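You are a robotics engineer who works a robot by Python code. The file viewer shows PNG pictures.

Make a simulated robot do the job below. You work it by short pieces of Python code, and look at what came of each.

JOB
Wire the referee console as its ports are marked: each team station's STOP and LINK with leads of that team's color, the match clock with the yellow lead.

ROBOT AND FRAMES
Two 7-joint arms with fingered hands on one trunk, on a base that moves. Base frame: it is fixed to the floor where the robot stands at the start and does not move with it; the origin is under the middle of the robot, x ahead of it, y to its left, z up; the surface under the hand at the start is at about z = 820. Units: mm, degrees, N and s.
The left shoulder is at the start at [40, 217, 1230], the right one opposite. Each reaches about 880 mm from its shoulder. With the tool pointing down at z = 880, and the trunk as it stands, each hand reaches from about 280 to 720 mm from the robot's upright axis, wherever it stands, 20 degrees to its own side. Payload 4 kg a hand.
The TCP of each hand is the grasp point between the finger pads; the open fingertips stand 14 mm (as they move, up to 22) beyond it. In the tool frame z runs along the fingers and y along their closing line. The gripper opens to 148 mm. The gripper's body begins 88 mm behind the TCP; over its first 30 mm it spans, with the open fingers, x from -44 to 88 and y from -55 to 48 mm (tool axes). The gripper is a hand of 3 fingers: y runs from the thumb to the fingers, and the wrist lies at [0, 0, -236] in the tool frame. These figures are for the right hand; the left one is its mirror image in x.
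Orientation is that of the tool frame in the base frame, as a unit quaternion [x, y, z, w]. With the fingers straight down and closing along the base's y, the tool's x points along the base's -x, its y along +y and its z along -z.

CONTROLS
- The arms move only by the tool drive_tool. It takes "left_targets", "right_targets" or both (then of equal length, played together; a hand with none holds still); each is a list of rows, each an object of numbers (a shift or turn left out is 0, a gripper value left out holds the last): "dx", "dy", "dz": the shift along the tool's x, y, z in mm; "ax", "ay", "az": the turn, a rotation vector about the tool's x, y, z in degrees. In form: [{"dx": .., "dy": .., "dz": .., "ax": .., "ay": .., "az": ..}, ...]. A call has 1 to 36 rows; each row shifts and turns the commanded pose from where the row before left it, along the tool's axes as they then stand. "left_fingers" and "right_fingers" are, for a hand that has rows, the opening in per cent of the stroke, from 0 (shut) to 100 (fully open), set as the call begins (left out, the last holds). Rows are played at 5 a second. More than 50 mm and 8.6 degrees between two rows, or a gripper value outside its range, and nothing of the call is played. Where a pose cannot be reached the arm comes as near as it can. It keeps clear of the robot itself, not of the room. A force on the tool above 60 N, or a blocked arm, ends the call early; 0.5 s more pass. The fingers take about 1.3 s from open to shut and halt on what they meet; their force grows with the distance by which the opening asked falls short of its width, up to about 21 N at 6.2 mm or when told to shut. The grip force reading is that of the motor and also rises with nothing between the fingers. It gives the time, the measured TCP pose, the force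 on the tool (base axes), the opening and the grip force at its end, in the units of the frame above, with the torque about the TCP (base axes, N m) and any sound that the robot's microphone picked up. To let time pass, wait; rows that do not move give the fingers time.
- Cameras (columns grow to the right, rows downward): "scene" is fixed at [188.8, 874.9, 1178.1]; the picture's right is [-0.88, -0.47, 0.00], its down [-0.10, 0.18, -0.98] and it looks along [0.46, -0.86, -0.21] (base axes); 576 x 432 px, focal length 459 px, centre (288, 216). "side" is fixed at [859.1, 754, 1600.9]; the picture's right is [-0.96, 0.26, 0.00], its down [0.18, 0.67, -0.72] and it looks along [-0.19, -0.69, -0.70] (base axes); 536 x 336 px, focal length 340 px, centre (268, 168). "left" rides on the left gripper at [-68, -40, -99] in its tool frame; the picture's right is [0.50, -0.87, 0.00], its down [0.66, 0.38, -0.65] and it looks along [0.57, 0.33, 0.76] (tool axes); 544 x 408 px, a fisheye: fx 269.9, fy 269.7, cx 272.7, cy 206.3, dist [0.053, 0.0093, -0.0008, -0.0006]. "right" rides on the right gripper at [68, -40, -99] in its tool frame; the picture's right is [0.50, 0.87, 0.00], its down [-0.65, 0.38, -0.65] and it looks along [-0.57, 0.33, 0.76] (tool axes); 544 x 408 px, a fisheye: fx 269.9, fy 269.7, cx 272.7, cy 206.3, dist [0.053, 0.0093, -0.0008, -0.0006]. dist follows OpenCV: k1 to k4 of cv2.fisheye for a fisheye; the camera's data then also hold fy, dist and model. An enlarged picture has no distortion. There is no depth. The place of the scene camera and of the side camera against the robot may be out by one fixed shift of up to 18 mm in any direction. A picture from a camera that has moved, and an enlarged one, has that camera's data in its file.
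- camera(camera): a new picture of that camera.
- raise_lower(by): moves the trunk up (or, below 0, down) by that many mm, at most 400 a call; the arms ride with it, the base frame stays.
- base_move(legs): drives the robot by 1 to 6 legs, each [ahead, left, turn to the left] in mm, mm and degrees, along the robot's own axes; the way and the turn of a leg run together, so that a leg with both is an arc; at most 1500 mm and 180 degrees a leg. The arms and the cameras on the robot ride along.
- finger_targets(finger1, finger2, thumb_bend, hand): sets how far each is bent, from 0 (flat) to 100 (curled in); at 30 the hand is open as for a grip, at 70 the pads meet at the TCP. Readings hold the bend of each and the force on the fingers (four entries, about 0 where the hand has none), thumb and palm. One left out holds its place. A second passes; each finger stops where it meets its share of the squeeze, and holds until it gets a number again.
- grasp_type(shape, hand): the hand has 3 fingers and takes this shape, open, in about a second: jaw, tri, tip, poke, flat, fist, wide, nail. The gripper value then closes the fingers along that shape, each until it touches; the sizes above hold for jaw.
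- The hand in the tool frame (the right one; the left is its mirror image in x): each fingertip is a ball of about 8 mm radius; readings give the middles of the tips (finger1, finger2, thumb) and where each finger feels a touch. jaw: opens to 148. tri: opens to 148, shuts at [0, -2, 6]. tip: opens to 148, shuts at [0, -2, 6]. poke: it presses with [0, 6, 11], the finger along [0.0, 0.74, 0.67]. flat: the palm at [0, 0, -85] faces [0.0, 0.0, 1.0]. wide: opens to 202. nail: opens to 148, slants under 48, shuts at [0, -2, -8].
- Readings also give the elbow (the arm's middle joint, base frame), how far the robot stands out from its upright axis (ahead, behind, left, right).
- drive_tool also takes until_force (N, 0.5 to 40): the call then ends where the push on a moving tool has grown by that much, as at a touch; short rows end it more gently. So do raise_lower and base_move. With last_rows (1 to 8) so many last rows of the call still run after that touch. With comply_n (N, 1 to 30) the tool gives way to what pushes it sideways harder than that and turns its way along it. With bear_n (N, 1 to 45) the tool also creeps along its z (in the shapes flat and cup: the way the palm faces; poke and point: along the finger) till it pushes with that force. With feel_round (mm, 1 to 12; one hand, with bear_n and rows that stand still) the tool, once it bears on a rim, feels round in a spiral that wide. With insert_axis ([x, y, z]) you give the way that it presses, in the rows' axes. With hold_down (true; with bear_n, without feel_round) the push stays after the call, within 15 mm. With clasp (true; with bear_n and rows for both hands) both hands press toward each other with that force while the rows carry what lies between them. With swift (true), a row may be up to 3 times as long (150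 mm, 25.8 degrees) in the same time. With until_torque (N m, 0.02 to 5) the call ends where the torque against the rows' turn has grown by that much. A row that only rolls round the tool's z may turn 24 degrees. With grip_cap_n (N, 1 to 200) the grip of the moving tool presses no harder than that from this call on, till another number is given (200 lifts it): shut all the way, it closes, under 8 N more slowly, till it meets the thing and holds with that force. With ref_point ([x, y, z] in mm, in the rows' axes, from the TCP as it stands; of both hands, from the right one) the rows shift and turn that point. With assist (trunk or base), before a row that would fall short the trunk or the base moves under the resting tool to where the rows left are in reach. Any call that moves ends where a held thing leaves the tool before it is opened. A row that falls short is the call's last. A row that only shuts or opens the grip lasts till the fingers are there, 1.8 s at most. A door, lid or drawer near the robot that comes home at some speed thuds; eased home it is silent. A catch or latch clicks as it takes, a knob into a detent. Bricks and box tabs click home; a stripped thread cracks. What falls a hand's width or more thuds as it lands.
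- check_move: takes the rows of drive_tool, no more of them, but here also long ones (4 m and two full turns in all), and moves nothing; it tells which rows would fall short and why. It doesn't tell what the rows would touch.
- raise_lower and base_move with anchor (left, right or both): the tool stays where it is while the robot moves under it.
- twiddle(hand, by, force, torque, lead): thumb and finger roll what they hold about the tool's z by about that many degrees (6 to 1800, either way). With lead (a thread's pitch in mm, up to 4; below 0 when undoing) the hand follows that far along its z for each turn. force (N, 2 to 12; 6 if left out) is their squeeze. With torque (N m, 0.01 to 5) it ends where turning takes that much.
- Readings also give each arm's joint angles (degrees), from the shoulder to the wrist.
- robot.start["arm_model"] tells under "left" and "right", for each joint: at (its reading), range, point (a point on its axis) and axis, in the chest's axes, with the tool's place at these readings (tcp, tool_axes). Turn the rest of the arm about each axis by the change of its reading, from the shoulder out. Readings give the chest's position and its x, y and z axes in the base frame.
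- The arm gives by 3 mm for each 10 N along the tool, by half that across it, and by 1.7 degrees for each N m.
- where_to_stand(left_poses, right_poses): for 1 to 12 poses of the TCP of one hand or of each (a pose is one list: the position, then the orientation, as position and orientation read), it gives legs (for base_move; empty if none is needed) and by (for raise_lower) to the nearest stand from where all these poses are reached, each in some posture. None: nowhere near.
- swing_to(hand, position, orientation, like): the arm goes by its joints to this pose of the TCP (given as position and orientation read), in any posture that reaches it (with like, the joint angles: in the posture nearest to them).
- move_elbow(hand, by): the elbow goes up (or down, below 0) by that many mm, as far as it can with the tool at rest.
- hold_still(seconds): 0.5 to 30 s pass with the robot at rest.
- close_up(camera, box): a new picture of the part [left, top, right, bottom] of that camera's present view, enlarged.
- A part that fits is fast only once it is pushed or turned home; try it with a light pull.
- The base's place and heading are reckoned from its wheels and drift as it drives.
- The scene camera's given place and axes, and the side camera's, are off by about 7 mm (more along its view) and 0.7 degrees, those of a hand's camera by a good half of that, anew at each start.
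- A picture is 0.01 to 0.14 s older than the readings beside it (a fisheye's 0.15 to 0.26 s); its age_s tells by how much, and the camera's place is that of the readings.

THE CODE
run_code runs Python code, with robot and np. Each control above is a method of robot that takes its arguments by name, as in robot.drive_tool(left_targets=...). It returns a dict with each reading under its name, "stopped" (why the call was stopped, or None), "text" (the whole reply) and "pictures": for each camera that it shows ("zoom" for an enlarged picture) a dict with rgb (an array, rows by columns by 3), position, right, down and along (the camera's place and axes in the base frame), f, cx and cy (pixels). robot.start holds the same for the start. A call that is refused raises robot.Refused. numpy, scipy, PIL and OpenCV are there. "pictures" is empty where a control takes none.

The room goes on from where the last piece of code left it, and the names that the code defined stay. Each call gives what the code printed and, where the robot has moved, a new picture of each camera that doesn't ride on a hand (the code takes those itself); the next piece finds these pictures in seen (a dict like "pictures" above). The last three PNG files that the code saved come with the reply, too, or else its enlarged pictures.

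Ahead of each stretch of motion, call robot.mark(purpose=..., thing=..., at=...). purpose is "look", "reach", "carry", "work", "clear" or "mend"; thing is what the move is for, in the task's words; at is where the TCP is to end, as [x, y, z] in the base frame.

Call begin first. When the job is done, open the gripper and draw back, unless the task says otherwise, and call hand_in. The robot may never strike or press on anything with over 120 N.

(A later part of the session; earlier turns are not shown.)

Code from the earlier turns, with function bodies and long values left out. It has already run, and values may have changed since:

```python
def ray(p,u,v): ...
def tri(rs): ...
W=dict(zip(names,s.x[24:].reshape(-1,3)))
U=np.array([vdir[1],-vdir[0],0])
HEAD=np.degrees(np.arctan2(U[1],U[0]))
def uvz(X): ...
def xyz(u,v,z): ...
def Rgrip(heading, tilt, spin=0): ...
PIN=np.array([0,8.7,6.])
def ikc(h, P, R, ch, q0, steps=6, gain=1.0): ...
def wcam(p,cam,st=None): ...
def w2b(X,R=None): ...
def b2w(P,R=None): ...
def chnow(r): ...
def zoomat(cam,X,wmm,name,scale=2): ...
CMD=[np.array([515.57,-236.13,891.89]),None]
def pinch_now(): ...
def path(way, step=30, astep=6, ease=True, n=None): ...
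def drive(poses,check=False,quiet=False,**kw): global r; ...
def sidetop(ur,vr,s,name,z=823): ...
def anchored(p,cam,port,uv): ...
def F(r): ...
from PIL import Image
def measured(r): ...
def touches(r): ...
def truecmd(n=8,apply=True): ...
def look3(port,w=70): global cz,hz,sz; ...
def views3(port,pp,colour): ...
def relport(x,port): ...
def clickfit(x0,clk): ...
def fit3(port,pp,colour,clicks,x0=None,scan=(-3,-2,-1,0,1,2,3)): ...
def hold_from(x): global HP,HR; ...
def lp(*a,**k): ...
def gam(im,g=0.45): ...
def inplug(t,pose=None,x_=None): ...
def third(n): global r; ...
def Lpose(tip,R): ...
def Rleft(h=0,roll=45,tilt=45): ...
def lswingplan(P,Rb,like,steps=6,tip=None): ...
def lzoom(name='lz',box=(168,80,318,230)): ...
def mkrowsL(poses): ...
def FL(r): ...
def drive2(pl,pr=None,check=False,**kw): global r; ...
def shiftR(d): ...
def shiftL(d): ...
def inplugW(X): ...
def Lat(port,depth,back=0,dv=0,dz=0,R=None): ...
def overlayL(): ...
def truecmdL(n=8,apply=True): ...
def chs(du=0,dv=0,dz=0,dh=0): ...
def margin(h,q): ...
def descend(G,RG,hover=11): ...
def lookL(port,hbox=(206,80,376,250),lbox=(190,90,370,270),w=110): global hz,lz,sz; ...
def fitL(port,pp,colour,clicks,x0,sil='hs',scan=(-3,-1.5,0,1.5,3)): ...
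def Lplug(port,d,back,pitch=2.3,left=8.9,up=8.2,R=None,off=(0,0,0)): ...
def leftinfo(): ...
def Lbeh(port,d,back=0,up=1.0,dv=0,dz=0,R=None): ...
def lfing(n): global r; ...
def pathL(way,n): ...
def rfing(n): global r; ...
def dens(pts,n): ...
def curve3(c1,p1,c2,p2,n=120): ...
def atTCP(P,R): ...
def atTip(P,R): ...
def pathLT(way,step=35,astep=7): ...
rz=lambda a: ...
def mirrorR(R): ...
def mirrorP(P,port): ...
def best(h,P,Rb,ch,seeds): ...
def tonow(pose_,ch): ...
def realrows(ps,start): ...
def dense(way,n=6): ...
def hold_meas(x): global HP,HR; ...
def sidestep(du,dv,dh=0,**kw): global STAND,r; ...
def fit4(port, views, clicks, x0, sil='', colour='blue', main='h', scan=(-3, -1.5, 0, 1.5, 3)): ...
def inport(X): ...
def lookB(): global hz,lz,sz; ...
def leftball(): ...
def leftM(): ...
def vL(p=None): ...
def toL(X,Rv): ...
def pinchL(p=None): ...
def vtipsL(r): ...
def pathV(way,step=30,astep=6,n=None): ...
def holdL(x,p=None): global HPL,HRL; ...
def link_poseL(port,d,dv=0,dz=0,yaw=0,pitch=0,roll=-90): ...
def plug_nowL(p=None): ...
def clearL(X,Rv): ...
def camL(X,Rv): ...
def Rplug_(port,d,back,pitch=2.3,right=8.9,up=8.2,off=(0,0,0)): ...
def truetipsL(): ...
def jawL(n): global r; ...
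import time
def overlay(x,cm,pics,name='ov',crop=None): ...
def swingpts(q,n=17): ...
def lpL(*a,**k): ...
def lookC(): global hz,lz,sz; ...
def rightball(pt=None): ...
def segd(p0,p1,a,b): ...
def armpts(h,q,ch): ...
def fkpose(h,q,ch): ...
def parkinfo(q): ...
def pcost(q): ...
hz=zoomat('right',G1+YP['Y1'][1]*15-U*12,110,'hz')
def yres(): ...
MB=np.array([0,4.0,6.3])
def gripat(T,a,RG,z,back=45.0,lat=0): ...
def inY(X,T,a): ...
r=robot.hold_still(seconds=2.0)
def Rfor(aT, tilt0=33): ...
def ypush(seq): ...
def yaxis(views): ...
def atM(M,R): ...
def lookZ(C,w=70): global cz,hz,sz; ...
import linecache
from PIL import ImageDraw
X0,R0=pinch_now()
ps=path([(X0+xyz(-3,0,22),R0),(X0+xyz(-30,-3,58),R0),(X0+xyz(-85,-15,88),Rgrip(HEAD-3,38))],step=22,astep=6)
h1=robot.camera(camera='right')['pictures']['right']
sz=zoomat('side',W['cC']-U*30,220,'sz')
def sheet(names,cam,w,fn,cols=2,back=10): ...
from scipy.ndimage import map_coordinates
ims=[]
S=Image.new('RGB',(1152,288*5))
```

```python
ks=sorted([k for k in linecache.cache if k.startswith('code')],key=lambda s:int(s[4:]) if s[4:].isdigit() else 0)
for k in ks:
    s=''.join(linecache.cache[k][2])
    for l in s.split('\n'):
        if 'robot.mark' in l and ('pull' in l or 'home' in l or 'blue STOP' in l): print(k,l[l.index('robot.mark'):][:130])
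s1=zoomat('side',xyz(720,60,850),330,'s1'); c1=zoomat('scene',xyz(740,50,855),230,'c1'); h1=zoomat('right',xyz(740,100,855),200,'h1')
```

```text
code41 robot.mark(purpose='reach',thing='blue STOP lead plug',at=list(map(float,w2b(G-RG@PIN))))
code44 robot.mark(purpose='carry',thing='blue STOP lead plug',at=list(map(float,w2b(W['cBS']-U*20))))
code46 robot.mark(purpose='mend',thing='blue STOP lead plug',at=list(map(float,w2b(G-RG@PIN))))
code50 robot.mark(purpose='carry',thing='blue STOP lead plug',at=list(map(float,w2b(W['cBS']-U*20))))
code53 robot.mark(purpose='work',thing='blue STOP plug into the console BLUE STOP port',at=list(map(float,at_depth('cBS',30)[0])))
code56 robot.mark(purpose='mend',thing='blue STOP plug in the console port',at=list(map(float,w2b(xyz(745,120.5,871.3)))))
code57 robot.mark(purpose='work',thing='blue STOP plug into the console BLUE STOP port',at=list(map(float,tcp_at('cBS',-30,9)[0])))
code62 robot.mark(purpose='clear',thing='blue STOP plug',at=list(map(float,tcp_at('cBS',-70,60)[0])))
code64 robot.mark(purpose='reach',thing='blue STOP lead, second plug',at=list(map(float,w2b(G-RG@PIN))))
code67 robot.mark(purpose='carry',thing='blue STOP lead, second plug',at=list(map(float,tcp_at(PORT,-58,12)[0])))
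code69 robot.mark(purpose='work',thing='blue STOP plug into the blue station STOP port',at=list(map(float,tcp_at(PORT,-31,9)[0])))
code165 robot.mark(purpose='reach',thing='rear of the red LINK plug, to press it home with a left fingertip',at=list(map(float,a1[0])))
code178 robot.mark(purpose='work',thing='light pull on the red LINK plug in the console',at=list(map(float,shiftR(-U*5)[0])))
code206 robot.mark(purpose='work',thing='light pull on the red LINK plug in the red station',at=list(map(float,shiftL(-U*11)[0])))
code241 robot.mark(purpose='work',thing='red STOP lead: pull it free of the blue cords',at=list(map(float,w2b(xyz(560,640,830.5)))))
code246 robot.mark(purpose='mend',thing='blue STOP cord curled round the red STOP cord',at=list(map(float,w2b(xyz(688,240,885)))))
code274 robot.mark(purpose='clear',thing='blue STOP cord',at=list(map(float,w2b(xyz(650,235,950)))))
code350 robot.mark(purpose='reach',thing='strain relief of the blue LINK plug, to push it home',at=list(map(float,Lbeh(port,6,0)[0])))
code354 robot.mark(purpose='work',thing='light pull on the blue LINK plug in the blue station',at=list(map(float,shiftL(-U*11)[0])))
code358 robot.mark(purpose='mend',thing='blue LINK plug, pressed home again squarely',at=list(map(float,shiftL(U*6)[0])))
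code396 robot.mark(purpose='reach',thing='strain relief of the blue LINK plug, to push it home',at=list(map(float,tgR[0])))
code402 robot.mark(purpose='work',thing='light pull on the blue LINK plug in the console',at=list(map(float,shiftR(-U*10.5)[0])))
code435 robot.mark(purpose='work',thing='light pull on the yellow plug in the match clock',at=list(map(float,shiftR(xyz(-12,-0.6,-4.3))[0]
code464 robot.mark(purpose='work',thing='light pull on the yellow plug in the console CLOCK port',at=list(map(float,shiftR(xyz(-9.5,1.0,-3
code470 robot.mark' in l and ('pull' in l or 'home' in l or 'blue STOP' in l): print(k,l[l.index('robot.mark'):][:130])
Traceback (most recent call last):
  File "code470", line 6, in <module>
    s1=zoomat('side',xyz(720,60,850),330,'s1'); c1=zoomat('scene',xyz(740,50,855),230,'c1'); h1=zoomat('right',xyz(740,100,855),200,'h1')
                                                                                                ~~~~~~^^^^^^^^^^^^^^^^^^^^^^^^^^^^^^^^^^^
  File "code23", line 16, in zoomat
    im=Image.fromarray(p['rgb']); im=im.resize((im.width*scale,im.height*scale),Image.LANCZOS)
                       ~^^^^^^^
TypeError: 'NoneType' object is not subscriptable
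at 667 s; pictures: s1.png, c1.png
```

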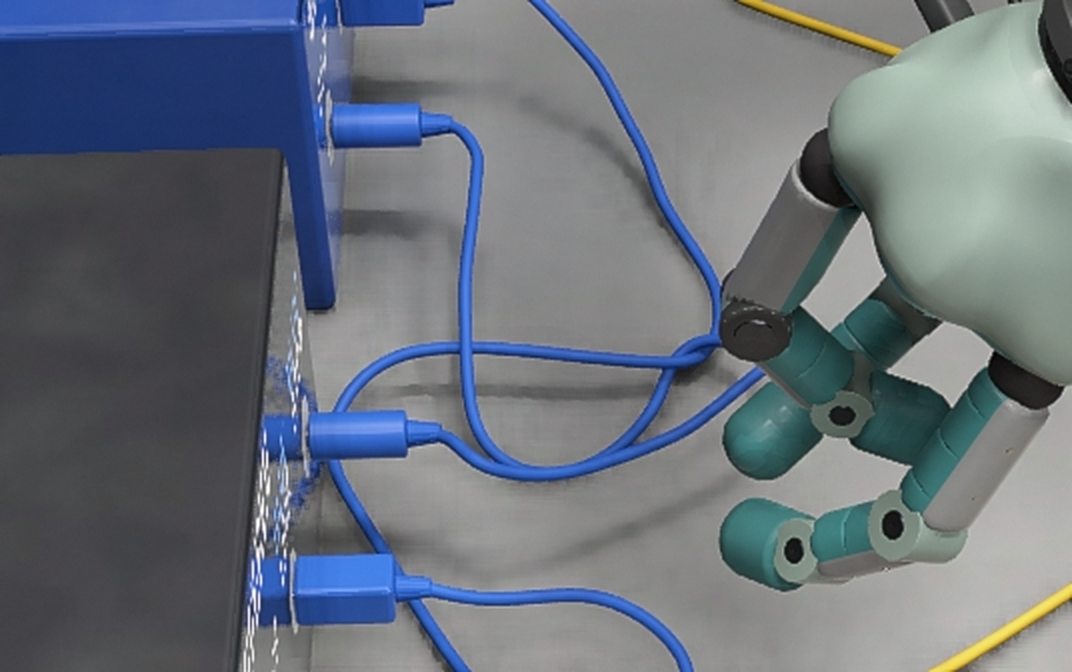

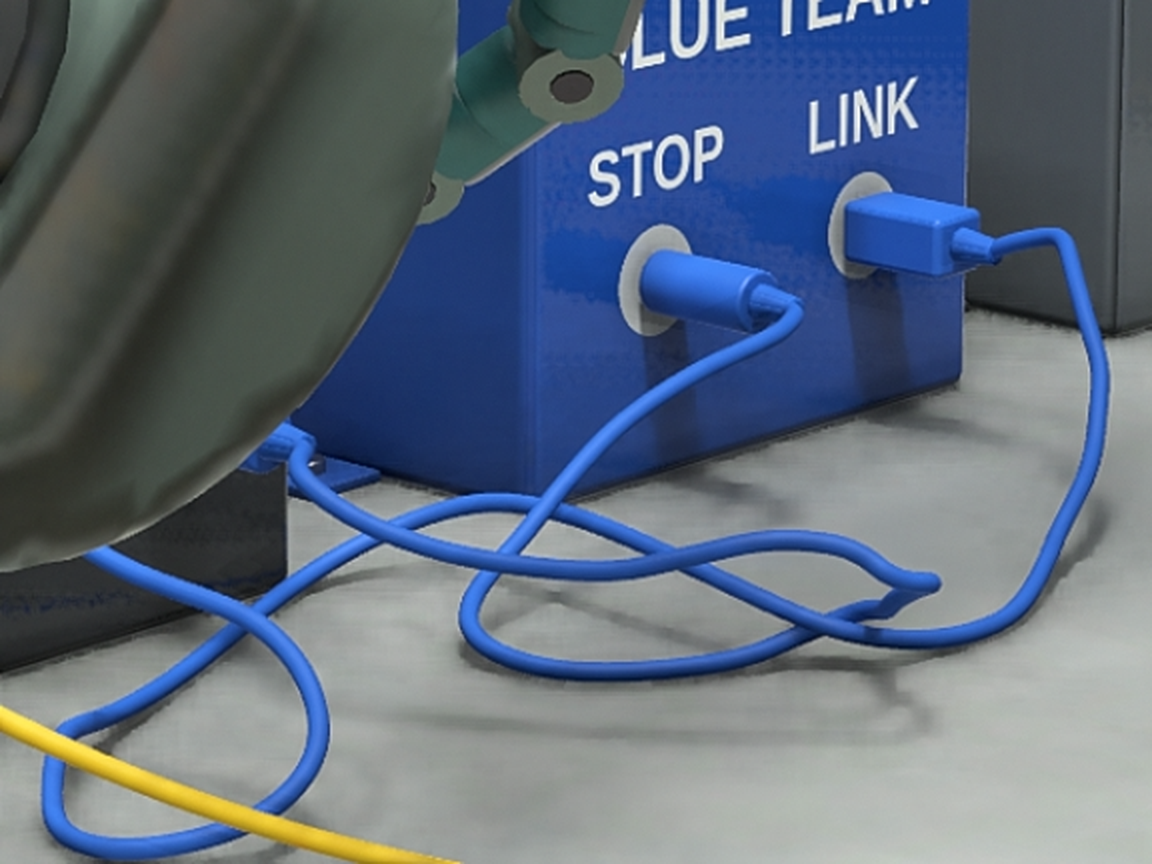

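```python
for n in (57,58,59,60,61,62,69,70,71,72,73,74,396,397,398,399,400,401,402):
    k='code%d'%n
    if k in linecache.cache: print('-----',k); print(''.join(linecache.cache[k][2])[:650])
import os,time as _t
print(sorted([(int(os.path.getmtime(f))%100000,f) for f in os.listdir('.') if f.endswith('.png')]))
```

```text
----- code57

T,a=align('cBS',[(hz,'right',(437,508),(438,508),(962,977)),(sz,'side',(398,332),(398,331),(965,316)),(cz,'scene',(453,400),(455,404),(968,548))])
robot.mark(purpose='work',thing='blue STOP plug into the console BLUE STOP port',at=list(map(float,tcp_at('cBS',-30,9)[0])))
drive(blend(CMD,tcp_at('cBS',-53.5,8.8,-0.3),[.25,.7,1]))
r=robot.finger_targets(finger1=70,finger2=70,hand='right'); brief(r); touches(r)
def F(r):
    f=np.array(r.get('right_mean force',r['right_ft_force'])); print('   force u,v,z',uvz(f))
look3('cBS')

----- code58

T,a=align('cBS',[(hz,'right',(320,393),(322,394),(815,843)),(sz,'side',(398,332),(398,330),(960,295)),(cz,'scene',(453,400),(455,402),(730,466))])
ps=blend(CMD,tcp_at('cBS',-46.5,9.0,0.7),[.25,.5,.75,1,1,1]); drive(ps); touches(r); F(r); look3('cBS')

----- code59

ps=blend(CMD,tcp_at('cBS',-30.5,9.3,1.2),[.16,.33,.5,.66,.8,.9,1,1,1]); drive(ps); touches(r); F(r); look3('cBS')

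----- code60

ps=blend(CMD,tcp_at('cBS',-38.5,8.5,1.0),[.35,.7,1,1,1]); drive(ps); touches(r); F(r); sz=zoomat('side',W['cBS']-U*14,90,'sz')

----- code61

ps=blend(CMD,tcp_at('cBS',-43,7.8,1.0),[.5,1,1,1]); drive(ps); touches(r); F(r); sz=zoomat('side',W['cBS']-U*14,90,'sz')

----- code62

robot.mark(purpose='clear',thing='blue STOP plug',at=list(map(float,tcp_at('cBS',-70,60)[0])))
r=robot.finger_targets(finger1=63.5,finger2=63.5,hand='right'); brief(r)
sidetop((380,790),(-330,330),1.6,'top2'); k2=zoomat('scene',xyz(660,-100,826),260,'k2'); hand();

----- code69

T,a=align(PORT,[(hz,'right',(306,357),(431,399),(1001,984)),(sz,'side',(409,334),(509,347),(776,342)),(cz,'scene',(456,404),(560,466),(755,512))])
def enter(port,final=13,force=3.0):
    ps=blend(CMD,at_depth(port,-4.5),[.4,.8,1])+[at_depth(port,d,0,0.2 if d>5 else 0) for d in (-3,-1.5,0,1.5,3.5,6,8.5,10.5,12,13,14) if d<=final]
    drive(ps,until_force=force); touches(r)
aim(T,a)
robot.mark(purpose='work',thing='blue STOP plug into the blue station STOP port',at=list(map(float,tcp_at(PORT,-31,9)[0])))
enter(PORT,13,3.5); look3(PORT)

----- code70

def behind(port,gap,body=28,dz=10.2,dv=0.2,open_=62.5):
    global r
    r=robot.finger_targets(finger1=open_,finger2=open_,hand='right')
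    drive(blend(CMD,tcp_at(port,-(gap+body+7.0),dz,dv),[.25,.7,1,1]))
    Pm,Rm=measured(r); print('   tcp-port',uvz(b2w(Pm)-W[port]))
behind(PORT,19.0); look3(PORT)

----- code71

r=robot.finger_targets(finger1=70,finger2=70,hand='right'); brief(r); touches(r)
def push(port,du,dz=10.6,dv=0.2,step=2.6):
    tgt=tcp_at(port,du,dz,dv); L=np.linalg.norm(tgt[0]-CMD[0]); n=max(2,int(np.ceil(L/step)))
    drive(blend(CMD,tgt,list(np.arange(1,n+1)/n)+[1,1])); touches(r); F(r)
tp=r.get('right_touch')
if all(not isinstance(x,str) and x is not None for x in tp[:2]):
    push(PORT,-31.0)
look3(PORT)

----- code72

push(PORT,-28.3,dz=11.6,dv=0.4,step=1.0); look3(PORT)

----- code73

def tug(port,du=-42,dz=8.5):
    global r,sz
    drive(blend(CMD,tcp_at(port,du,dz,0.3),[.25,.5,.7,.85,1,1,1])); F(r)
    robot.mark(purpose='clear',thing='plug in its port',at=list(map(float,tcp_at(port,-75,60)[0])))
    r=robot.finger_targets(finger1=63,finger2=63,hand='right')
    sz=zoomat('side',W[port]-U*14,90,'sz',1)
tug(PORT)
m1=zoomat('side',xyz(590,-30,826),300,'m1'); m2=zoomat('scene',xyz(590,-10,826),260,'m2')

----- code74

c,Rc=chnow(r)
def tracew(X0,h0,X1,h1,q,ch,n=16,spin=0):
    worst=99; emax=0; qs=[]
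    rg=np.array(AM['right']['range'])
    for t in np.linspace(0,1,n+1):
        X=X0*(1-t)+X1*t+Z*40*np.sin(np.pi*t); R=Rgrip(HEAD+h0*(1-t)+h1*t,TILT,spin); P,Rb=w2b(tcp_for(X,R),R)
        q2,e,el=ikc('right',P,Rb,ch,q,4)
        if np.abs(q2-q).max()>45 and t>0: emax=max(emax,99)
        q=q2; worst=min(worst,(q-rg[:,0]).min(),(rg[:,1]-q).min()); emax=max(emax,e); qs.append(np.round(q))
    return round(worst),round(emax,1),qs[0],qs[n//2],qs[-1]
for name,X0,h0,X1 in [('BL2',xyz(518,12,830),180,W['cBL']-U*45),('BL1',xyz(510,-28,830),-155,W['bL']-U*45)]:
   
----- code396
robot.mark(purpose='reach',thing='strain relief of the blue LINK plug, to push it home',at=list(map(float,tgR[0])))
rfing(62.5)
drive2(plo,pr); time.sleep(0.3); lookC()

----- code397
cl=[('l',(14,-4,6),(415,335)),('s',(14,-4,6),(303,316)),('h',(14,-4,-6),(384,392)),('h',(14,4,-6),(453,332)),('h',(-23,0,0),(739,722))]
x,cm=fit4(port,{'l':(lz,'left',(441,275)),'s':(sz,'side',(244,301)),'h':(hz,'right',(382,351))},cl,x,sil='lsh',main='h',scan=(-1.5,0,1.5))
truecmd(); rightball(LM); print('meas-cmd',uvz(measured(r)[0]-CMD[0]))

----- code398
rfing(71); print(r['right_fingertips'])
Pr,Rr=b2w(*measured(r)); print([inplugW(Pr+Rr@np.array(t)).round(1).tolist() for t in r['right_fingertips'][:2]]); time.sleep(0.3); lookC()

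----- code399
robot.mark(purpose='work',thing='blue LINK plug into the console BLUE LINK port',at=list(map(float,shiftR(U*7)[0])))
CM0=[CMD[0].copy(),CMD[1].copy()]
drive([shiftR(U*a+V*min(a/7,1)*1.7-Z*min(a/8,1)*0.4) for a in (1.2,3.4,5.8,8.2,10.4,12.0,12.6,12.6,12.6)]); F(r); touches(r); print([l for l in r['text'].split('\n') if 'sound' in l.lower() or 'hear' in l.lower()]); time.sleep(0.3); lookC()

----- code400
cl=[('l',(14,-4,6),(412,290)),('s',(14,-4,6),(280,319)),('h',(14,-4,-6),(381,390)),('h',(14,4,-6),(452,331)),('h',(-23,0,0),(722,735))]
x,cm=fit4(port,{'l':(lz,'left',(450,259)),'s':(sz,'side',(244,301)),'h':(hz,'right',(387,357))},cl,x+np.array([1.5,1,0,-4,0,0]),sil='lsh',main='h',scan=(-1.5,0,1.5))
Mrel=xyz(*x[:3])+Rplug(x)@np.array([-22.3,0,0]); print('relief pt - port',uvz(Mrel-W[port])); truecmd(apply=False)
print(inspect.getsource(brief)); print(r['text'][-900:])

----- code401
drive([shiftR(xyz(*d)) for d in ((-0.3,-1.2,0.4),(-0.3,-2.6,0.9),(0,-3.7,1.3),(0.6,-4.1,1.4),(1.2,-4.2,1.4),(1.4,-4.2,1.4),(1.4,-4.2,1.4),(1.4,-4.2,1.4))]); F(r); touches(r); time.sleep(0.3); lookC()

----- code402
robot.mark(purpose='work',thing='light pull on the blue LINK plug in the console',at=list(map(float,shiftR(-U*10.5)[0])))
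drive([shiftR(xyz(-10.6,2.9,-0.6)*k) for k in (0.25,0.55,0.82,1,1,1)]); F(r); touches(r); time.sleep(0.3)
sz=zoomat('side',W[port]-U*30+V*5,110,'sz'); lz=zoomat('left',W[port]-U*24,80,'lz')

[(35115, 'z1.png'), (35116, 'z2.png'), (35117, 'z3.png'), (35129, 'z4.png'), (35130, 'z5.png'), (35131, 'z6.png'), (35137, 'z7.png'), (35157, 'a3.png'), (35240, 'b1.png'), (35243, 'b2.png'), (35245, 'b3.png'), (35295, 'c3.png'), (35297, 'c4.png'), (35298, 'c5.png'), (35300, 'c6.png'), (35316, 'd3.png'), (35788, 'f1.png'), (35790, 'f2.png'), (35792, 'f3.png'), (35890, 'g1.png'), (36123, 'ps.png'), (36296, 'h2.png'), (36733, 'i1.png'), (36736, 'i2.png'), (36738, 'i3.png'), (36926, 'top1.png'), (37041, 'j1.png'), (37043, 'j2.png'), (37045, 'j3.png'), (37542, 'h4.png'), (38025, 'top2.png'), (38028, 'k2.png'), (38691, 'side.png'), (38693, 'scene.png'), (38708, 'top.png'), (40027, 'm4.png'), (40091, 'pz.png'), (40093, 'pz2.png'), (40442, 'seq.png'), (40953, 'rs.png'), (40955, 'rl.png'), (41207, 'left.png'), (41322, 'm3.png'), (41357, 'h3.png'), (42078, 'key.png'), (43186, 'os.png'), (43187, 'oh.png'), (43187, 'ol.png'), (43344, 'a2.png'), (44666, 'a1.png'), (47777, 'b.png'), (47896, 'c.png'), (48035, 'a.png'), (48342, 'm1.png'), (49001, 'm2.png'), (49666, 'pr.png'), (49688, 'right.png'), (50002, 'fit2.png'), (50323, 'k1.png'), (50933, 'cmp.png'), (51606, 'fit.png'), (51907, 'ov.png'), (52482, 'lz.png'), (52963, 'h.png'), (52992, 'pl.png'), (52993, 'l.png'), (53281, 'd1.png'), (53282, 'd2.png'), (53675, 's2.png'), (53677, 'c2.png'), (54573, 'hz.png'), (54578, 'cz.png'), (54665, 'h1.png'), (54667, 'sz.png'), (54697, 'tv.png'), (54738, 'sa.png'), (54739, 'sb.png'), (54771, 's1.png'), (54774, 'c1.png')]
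at 667 s; pictures: none, as the robot has not moved
```

```python
port='cBS'; RP=Rgrip(HEAD-1,37); truecmd()
def atP(port,du,dv=0,dz=0,R=None):
    R=RP if R is None else R; return w2b(W[port]+xyz(du,dv,dz)-R@MB,R)
def pinw(p): Pw,Rw=b2w(*p); return Pw+Rw@PIN,Rw
ps=path([(xyz(695,160,925),RP),pinw(atP(port,-42,0,28)),pinw(atP(port,-37,0,10))],step=24,astep=6); ps+=[ps[-1]]; print(len(ps))
ch=chnow(r); q=np.array(r['right_joint angles'])
for p_ in ps+[atP('cBS',-28),atP('bS',-45,0,40),atP('bS',-28)]:
    q,e,el=ikc('right',*p_,ch,q,2); print(uvz(b2w(p_[0])).round(),q.round().astype(int),round(e,2))
drive(ps,check=True)
robot.mark(purpose='reach',thing='blue STOP plug in the console, to press it fully home',at=list(map(float,atP(port,-36)[0])))
drive(ps); F(r); touches(r); time.sleep(0.3); lookZ(W[port]-U*24,75)
```

```text
true cmd - CMD [-0.3  0.1 -0.4] sd 0.25
10
[665. 220. 953.] [  97    5 -108   92   84  -89  -54] 0.25
[672. 203. 950.] [  95    8 -106   93   82  -90  -57] 0.26
[682. 185. 945.] [  92   11 -103   93   80  -90  -61] 0.26
[693. 167. 938.] [  90   14 -100   92   78  -90  -66] 0.27
[707. 149. 930.] [ 87  16 -97  90  76 -89 -71] 0.27
[724. 132. 920.] [ 83  18 -94  86  73 -87 -76] 0.28
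[738. 122. 908.] [ 80  18 -91  83  71 -86 -81] 0.28
[745. 120. 895.] [ 77  17 -88  80  68 -85 -84] 0.29
[748. 120. 882.] [ 75  17 -85  79  66 -85 -86] 0.15
[748. 120. 882.] [ 73  16 -82  79  65 -87 -87] 0.0
[757. 120. 872.] [ 71  15 -79  75  63 -86 -90] 0.0
[740. -27. 912.] [ 70  36 -73  90  69 -86 -99] 0.25
[757. -27. 872.] [  65   33  -70   82   63  -81 -105] 0.27
check: every row is in reach
right fingertips at the last pose, as now bent (base frame): [[750.0, -58.0, 872.0], [757.0, -27.0, 873.0], [714.0, -33.0, 896.0]]
t 669.7 stop None P [759.2 -42.8 883.1] uvz [749.8 126.3 883.1] F [-0.1, -0.7, -1.1] T [0.0, 0.02, -0.03] q [  90.   15. -111.   80.   73.  -69.  -77.] base [101.3, 167.7, -12.5]
   bend [64.0, 64.0, 100.0] ff [0.0, 0.0, 0.1, 0.0, 0.0, 0.0] tips [[16.8, 10.0, 5.6], [-15.6, 9.8, 5.3], [0.0, 27.7, -38.2]] grip 0.0
   > right joints allow a turn about the tool's z of: [300.0, -100.0]
   pinch uvz [747.2 120.  873.3] meas-cmd [ 2.2 -0.3  1.2] rot [-0.2 -0.1 -0.2]
   force u,v,z [ 0.1 -0.7 -1.1]
at 670 s; pictures: scene, side, hz.png, sz.png, cz.png
```

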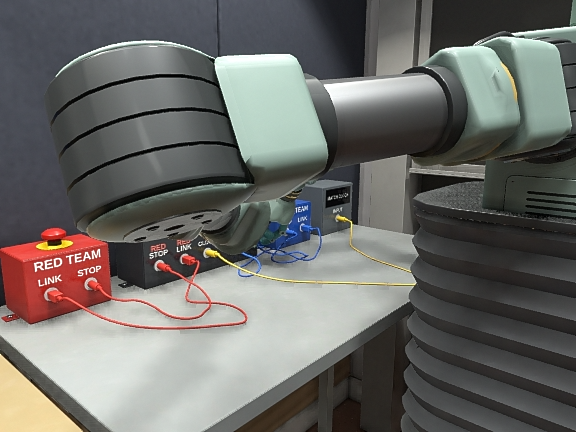

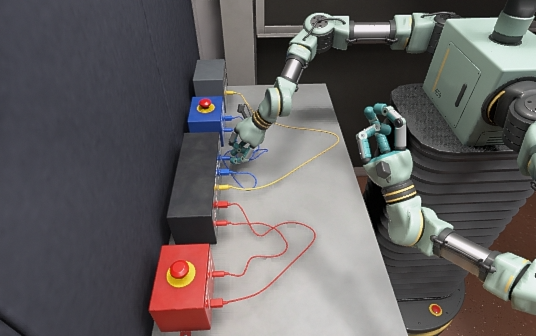

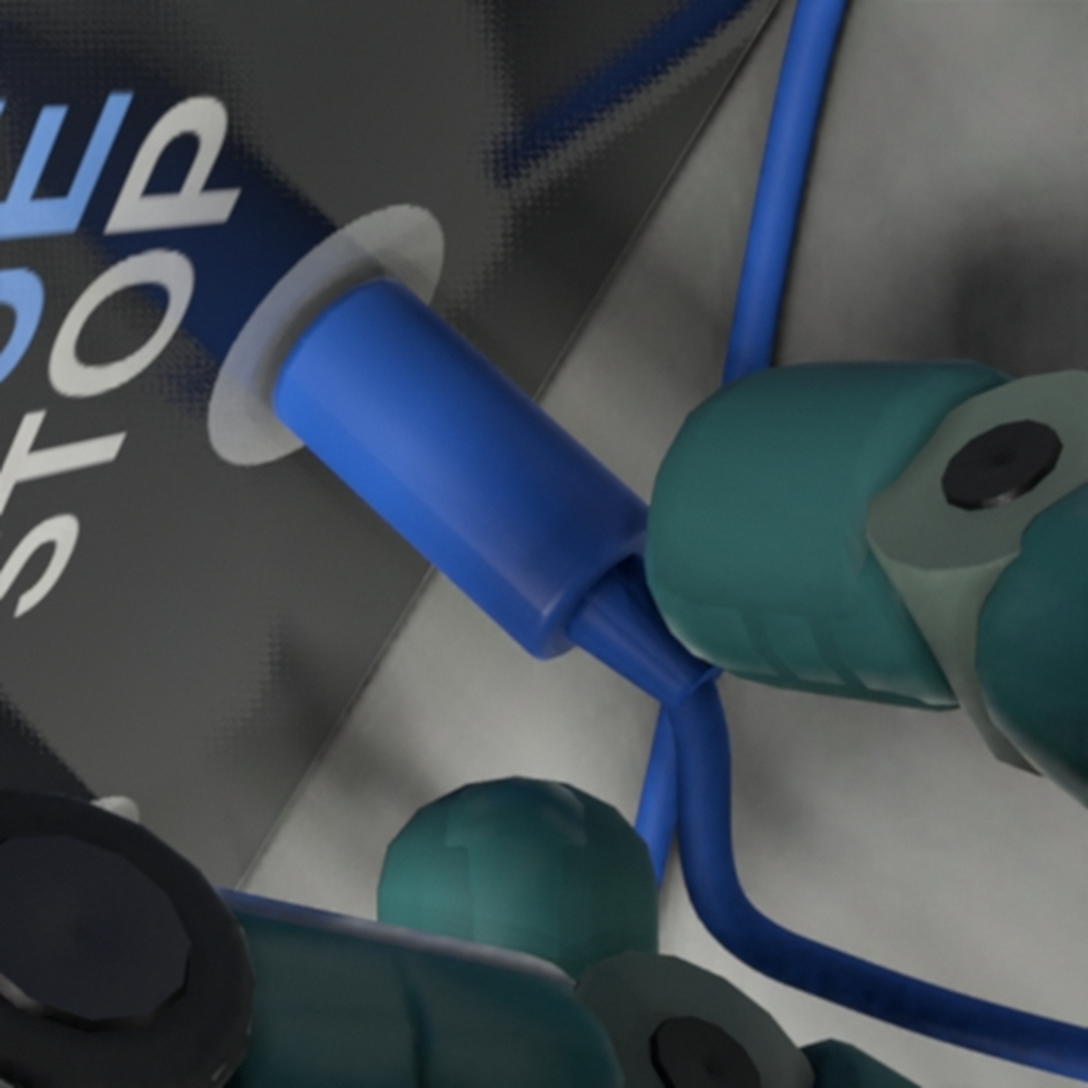

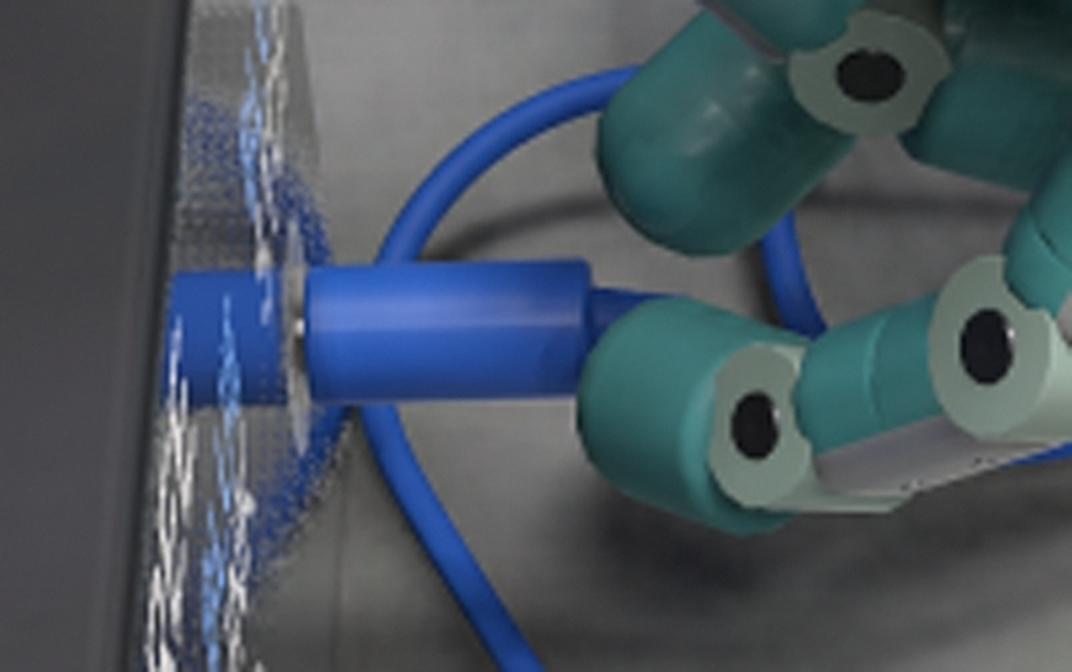

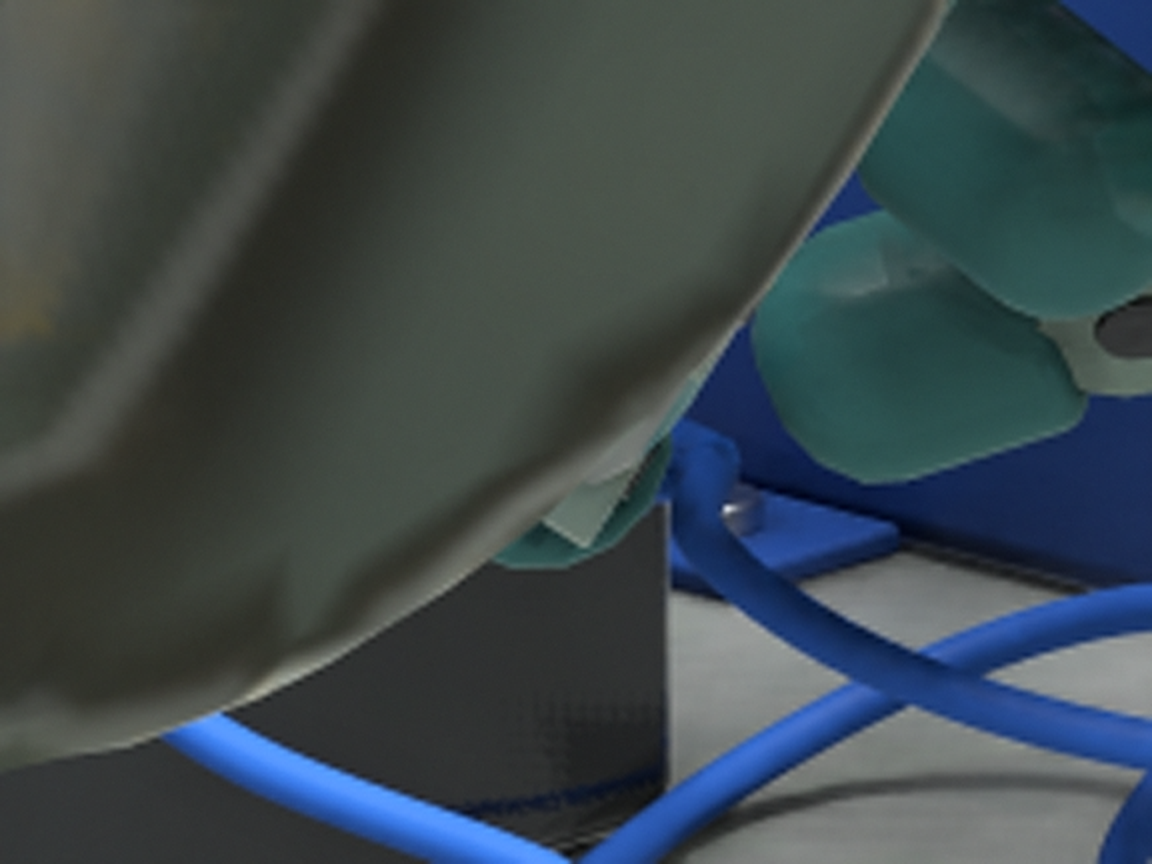

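```python
truecmd()
qh,qs=anchored(hz,'right',port,(328,342)),anchored(sz,'side',port,(298,334)); off=qh['position']-wcam(hz,'right')['position']
Pm,Rm=b2w(*measured(r)); Pc,Rc_=b2w(*CMD)
print('MB cmd',uvz(Pc+Rc_@MB-W[port]),'meas',uvz(Pm+Rm@MB-W[port]),'anchored',uvz(Pm+off+Rm@MB-W[port]))
Fr,e=tri([ray(qs,588,329),ray(qh,597,585)]); print('rear face',uvz(Fr-W[port]),e)
B1,e1=tri([ray(qs,690,160),ray(qh,790,510)]); B2,e2=tri([ray(qs,680,400),ray(qh,518,905)]); print(uvz(B1-W[port]),uvz(B2-W[port]),uvz((B1+B2)/2-W[port]),np.round(e1,1),np.round(e2,1))
print('model',[uvz(Pm+off+Rm@np.array(t)-W[port]).round(1) for t in r['right_fingertips'][:2]])
```

```text
true cmd - CMD [ 0.  -0.   0.3] sd 0.27
   right port residual [-0.1  1.   0.5]
   side port residual [ 0.2  0.7 -0.7]
MB cmd [-37.   -0.   10.4] meas [-34.7   0.2  11.2] anchored [-34.8   1.2  11.7]
rear face [-28.4   0.   -0.6] [0.41450060873848227, 0.4145006087382448]
[-38.6 -17.3   6.2] [-39.2  19.8   7.4] [-38.9   1.2   6.8] [0.5 0.5] [0. 0.]
model [array([-40.4, -15.5,   8.7]), array([-39.7,  16.9,   9. ])]
at 670 s; pictures: scene, side
```

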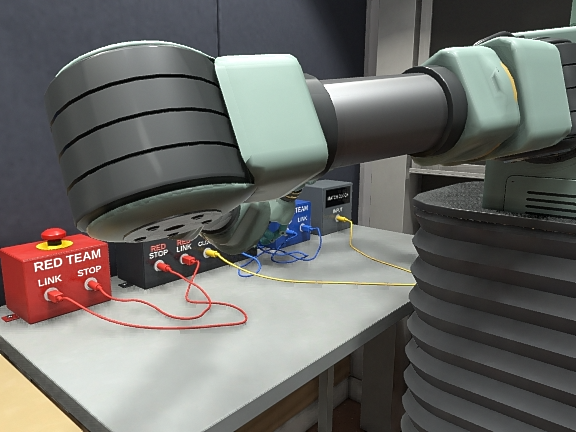

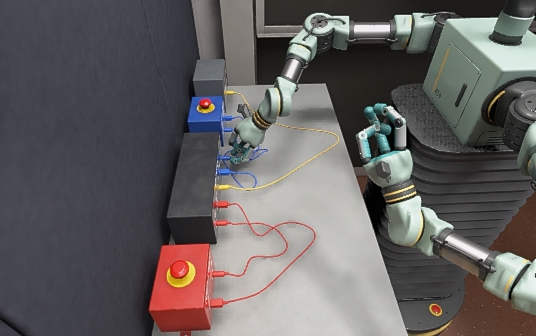

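```python
d=xyz(-0.8,-1.0,-10.5)
drive([shiftR(d*k) for k in (0.3,0.7,0.93,1,1)],quiet=True); F(r); touches(r)
rfing(70.5); time.sleep(0.3); lookZ(W[port]-U*24,75)
```

```text
pinch uvz [744.5 118.7 861.8] meas-cmd [ 0.3 -0.1 -0.2] rot [-0.2 -0.1 -0.2]
   force u,v,z [-0.6  0.8 -0.2]
   t 672.1 [70.0, 68.0, 100.0] [[7.6, 4.0, 6.3], [-10.5, 4.8, 7.4]] ff [5.8, 3.6, 0.1, 0.1, 0.0, 0.0]
   touch f1 x 1.8 down 6.3 fwd 0.5
   touch f2 x -3.7 down 7.1 fwd 1.4
   force u,v,z [-0.8  0.5 -0.1]
at 672 s; pictures: scene, side, hz.png, sz.png, cz.png
```

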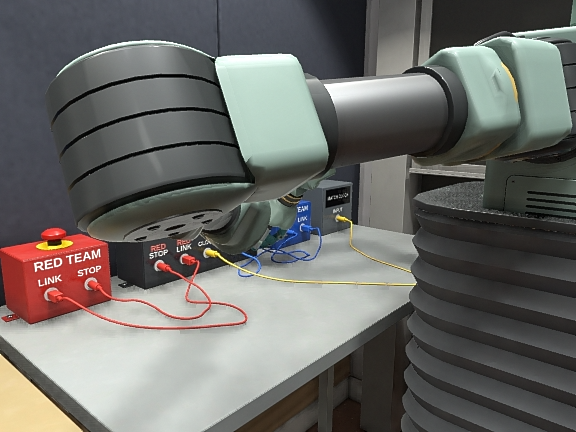

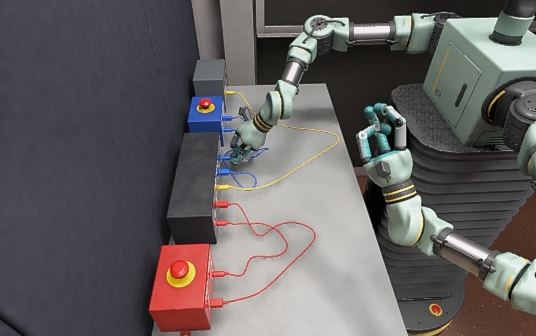

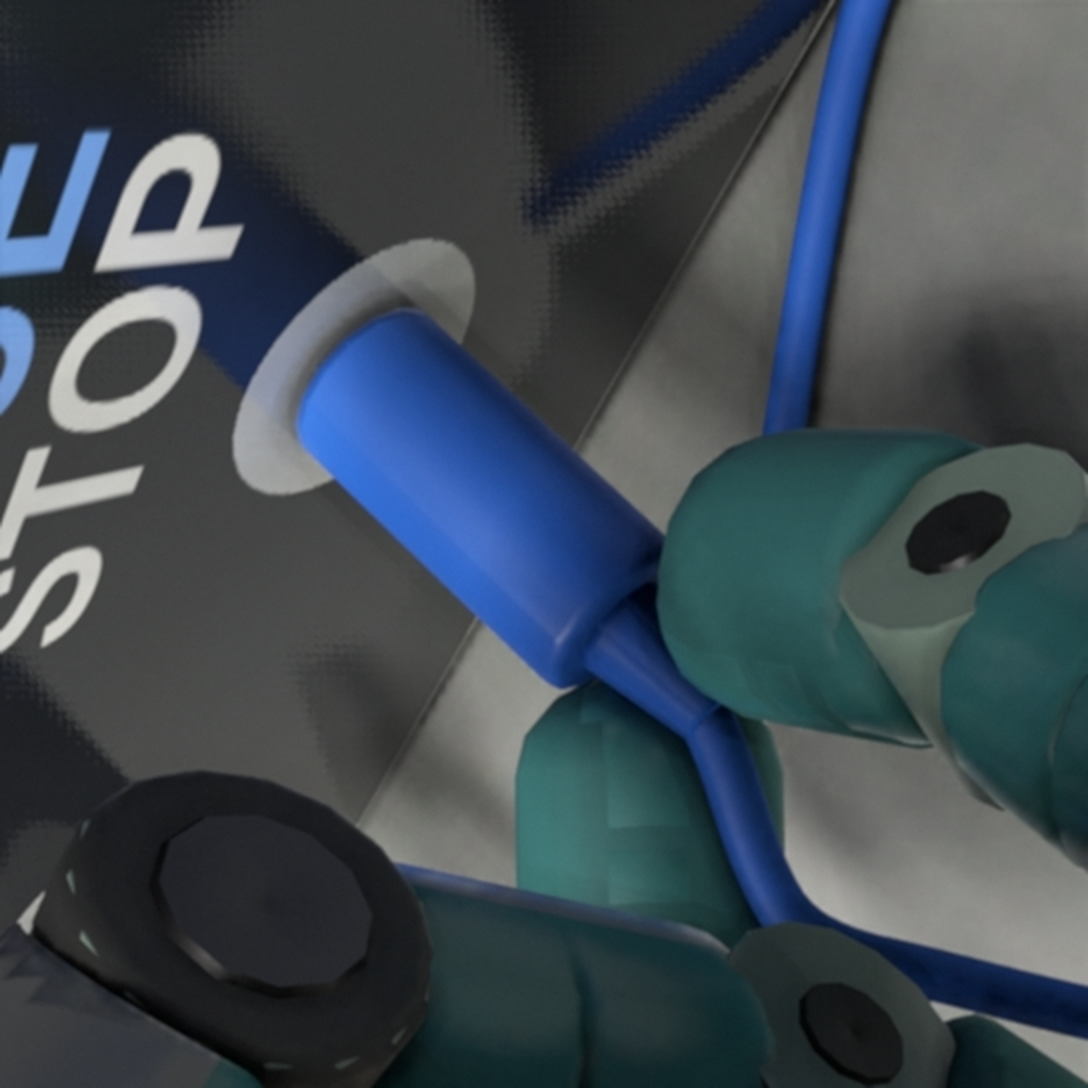

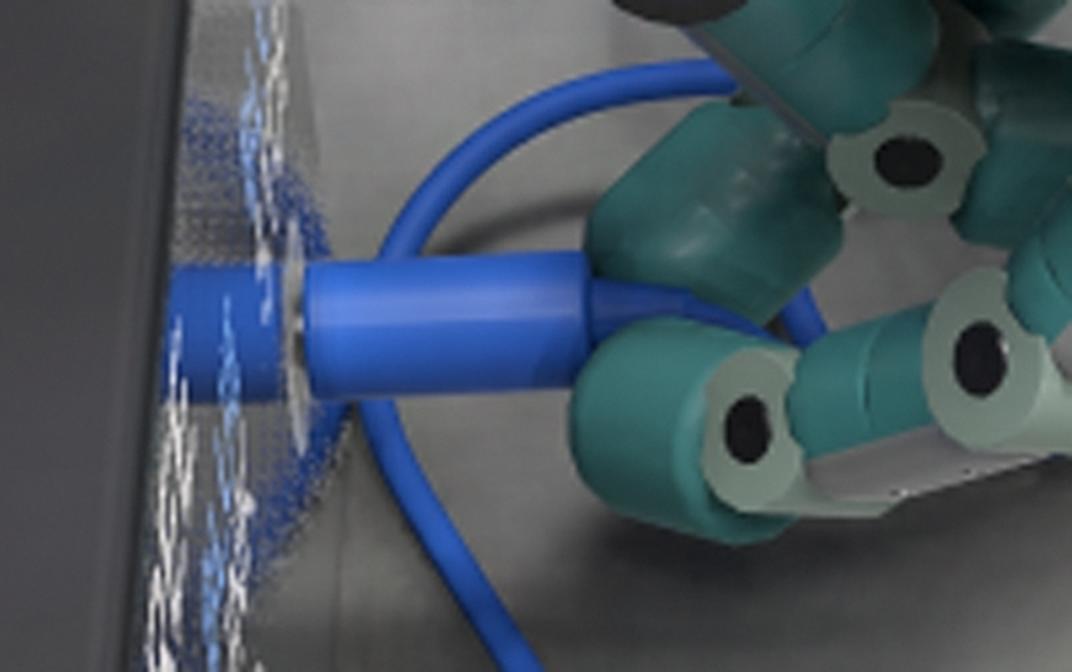

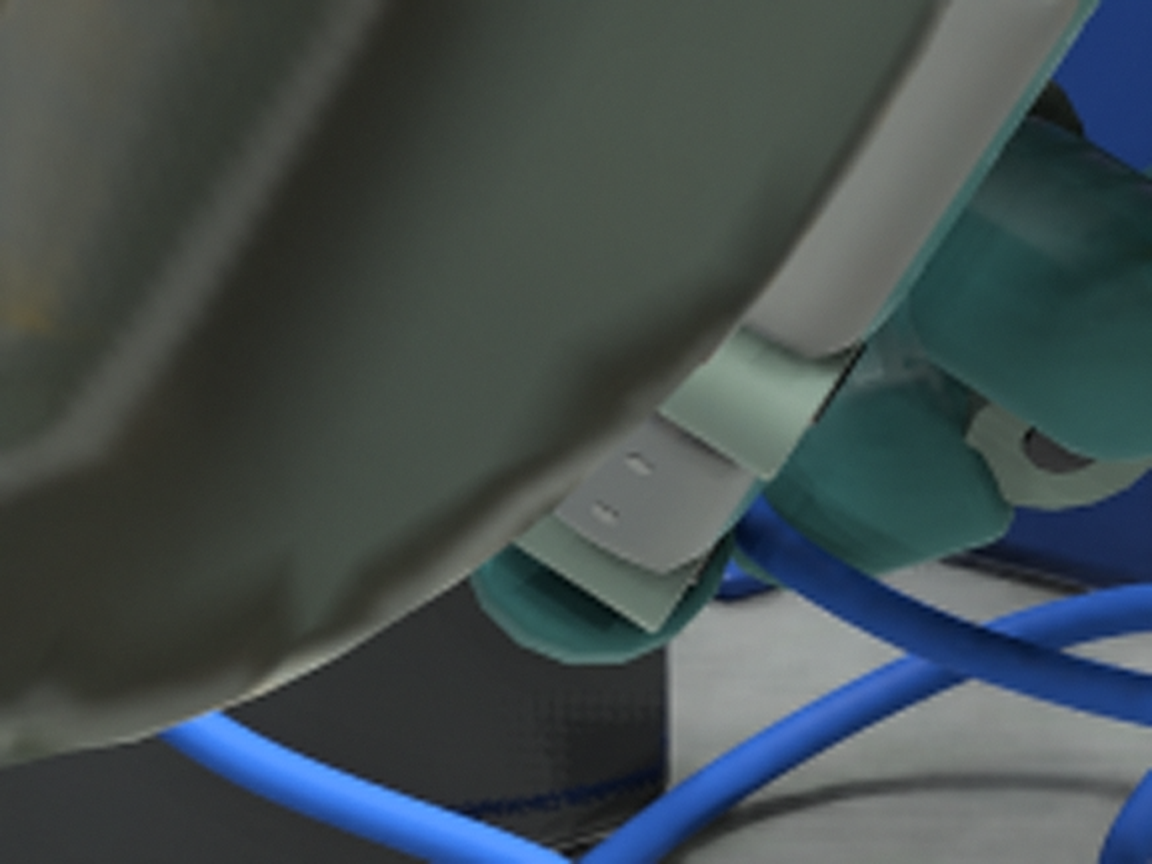

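```python
robot.mark(purpose='work',thing='press the blue STOP plug fully home in the console',at=list(map(float,shiftR(U*9)[0])))
drive([shiftR(xyz(9.0,-0.2,0.9)*k) for k in (0.15,0.42,0.7,0.9,1,1,1)]); F(r); touches(r); time.sleep(0.3); lookZ(W[port]-U*24,75)
```

```text
t 673.7 stop None P [761.6 -44.1 872.6] uvz [752.5 125.6 872.6] F [-10.3, 2.9, -0.6] T [0.01, 0.08, -0.05] q [  89.   14. -111.   78.   72.  -68.  -78.] base [101.2, 167.7, -12.5]
   bend [68.0, 68.0, 100.0] ff [9.6, 7.7, 0.2, 0.1, 0.1, 0.1] tips [[8.0, 6.4, 7.1], [-7.9, 8.0, 7.4], [-0.5, 27.2, -41.3]] grip 8.6
   > right_touch: [[3.2, 5.6, 5.5], [-3.5, 5.6, 5.9], -]
   > right joints allow a turn about the tool's z of: [310.0, -100.0]
   pinch uvz [749.  118.7 862.9] meas-cmd [-4.   1.1  0. ] rot [-0.   0.1 -0.1]
   force u,v,z [-10.7   0.5   0.5]
   touch f1 x 3.2 down 7.7 fwd -1.4
   touch f2 x -3.5 down 8.0 fwd -1.2
at 674 s; pictures: scene, side, hz.png, sz.png, cz.png
```

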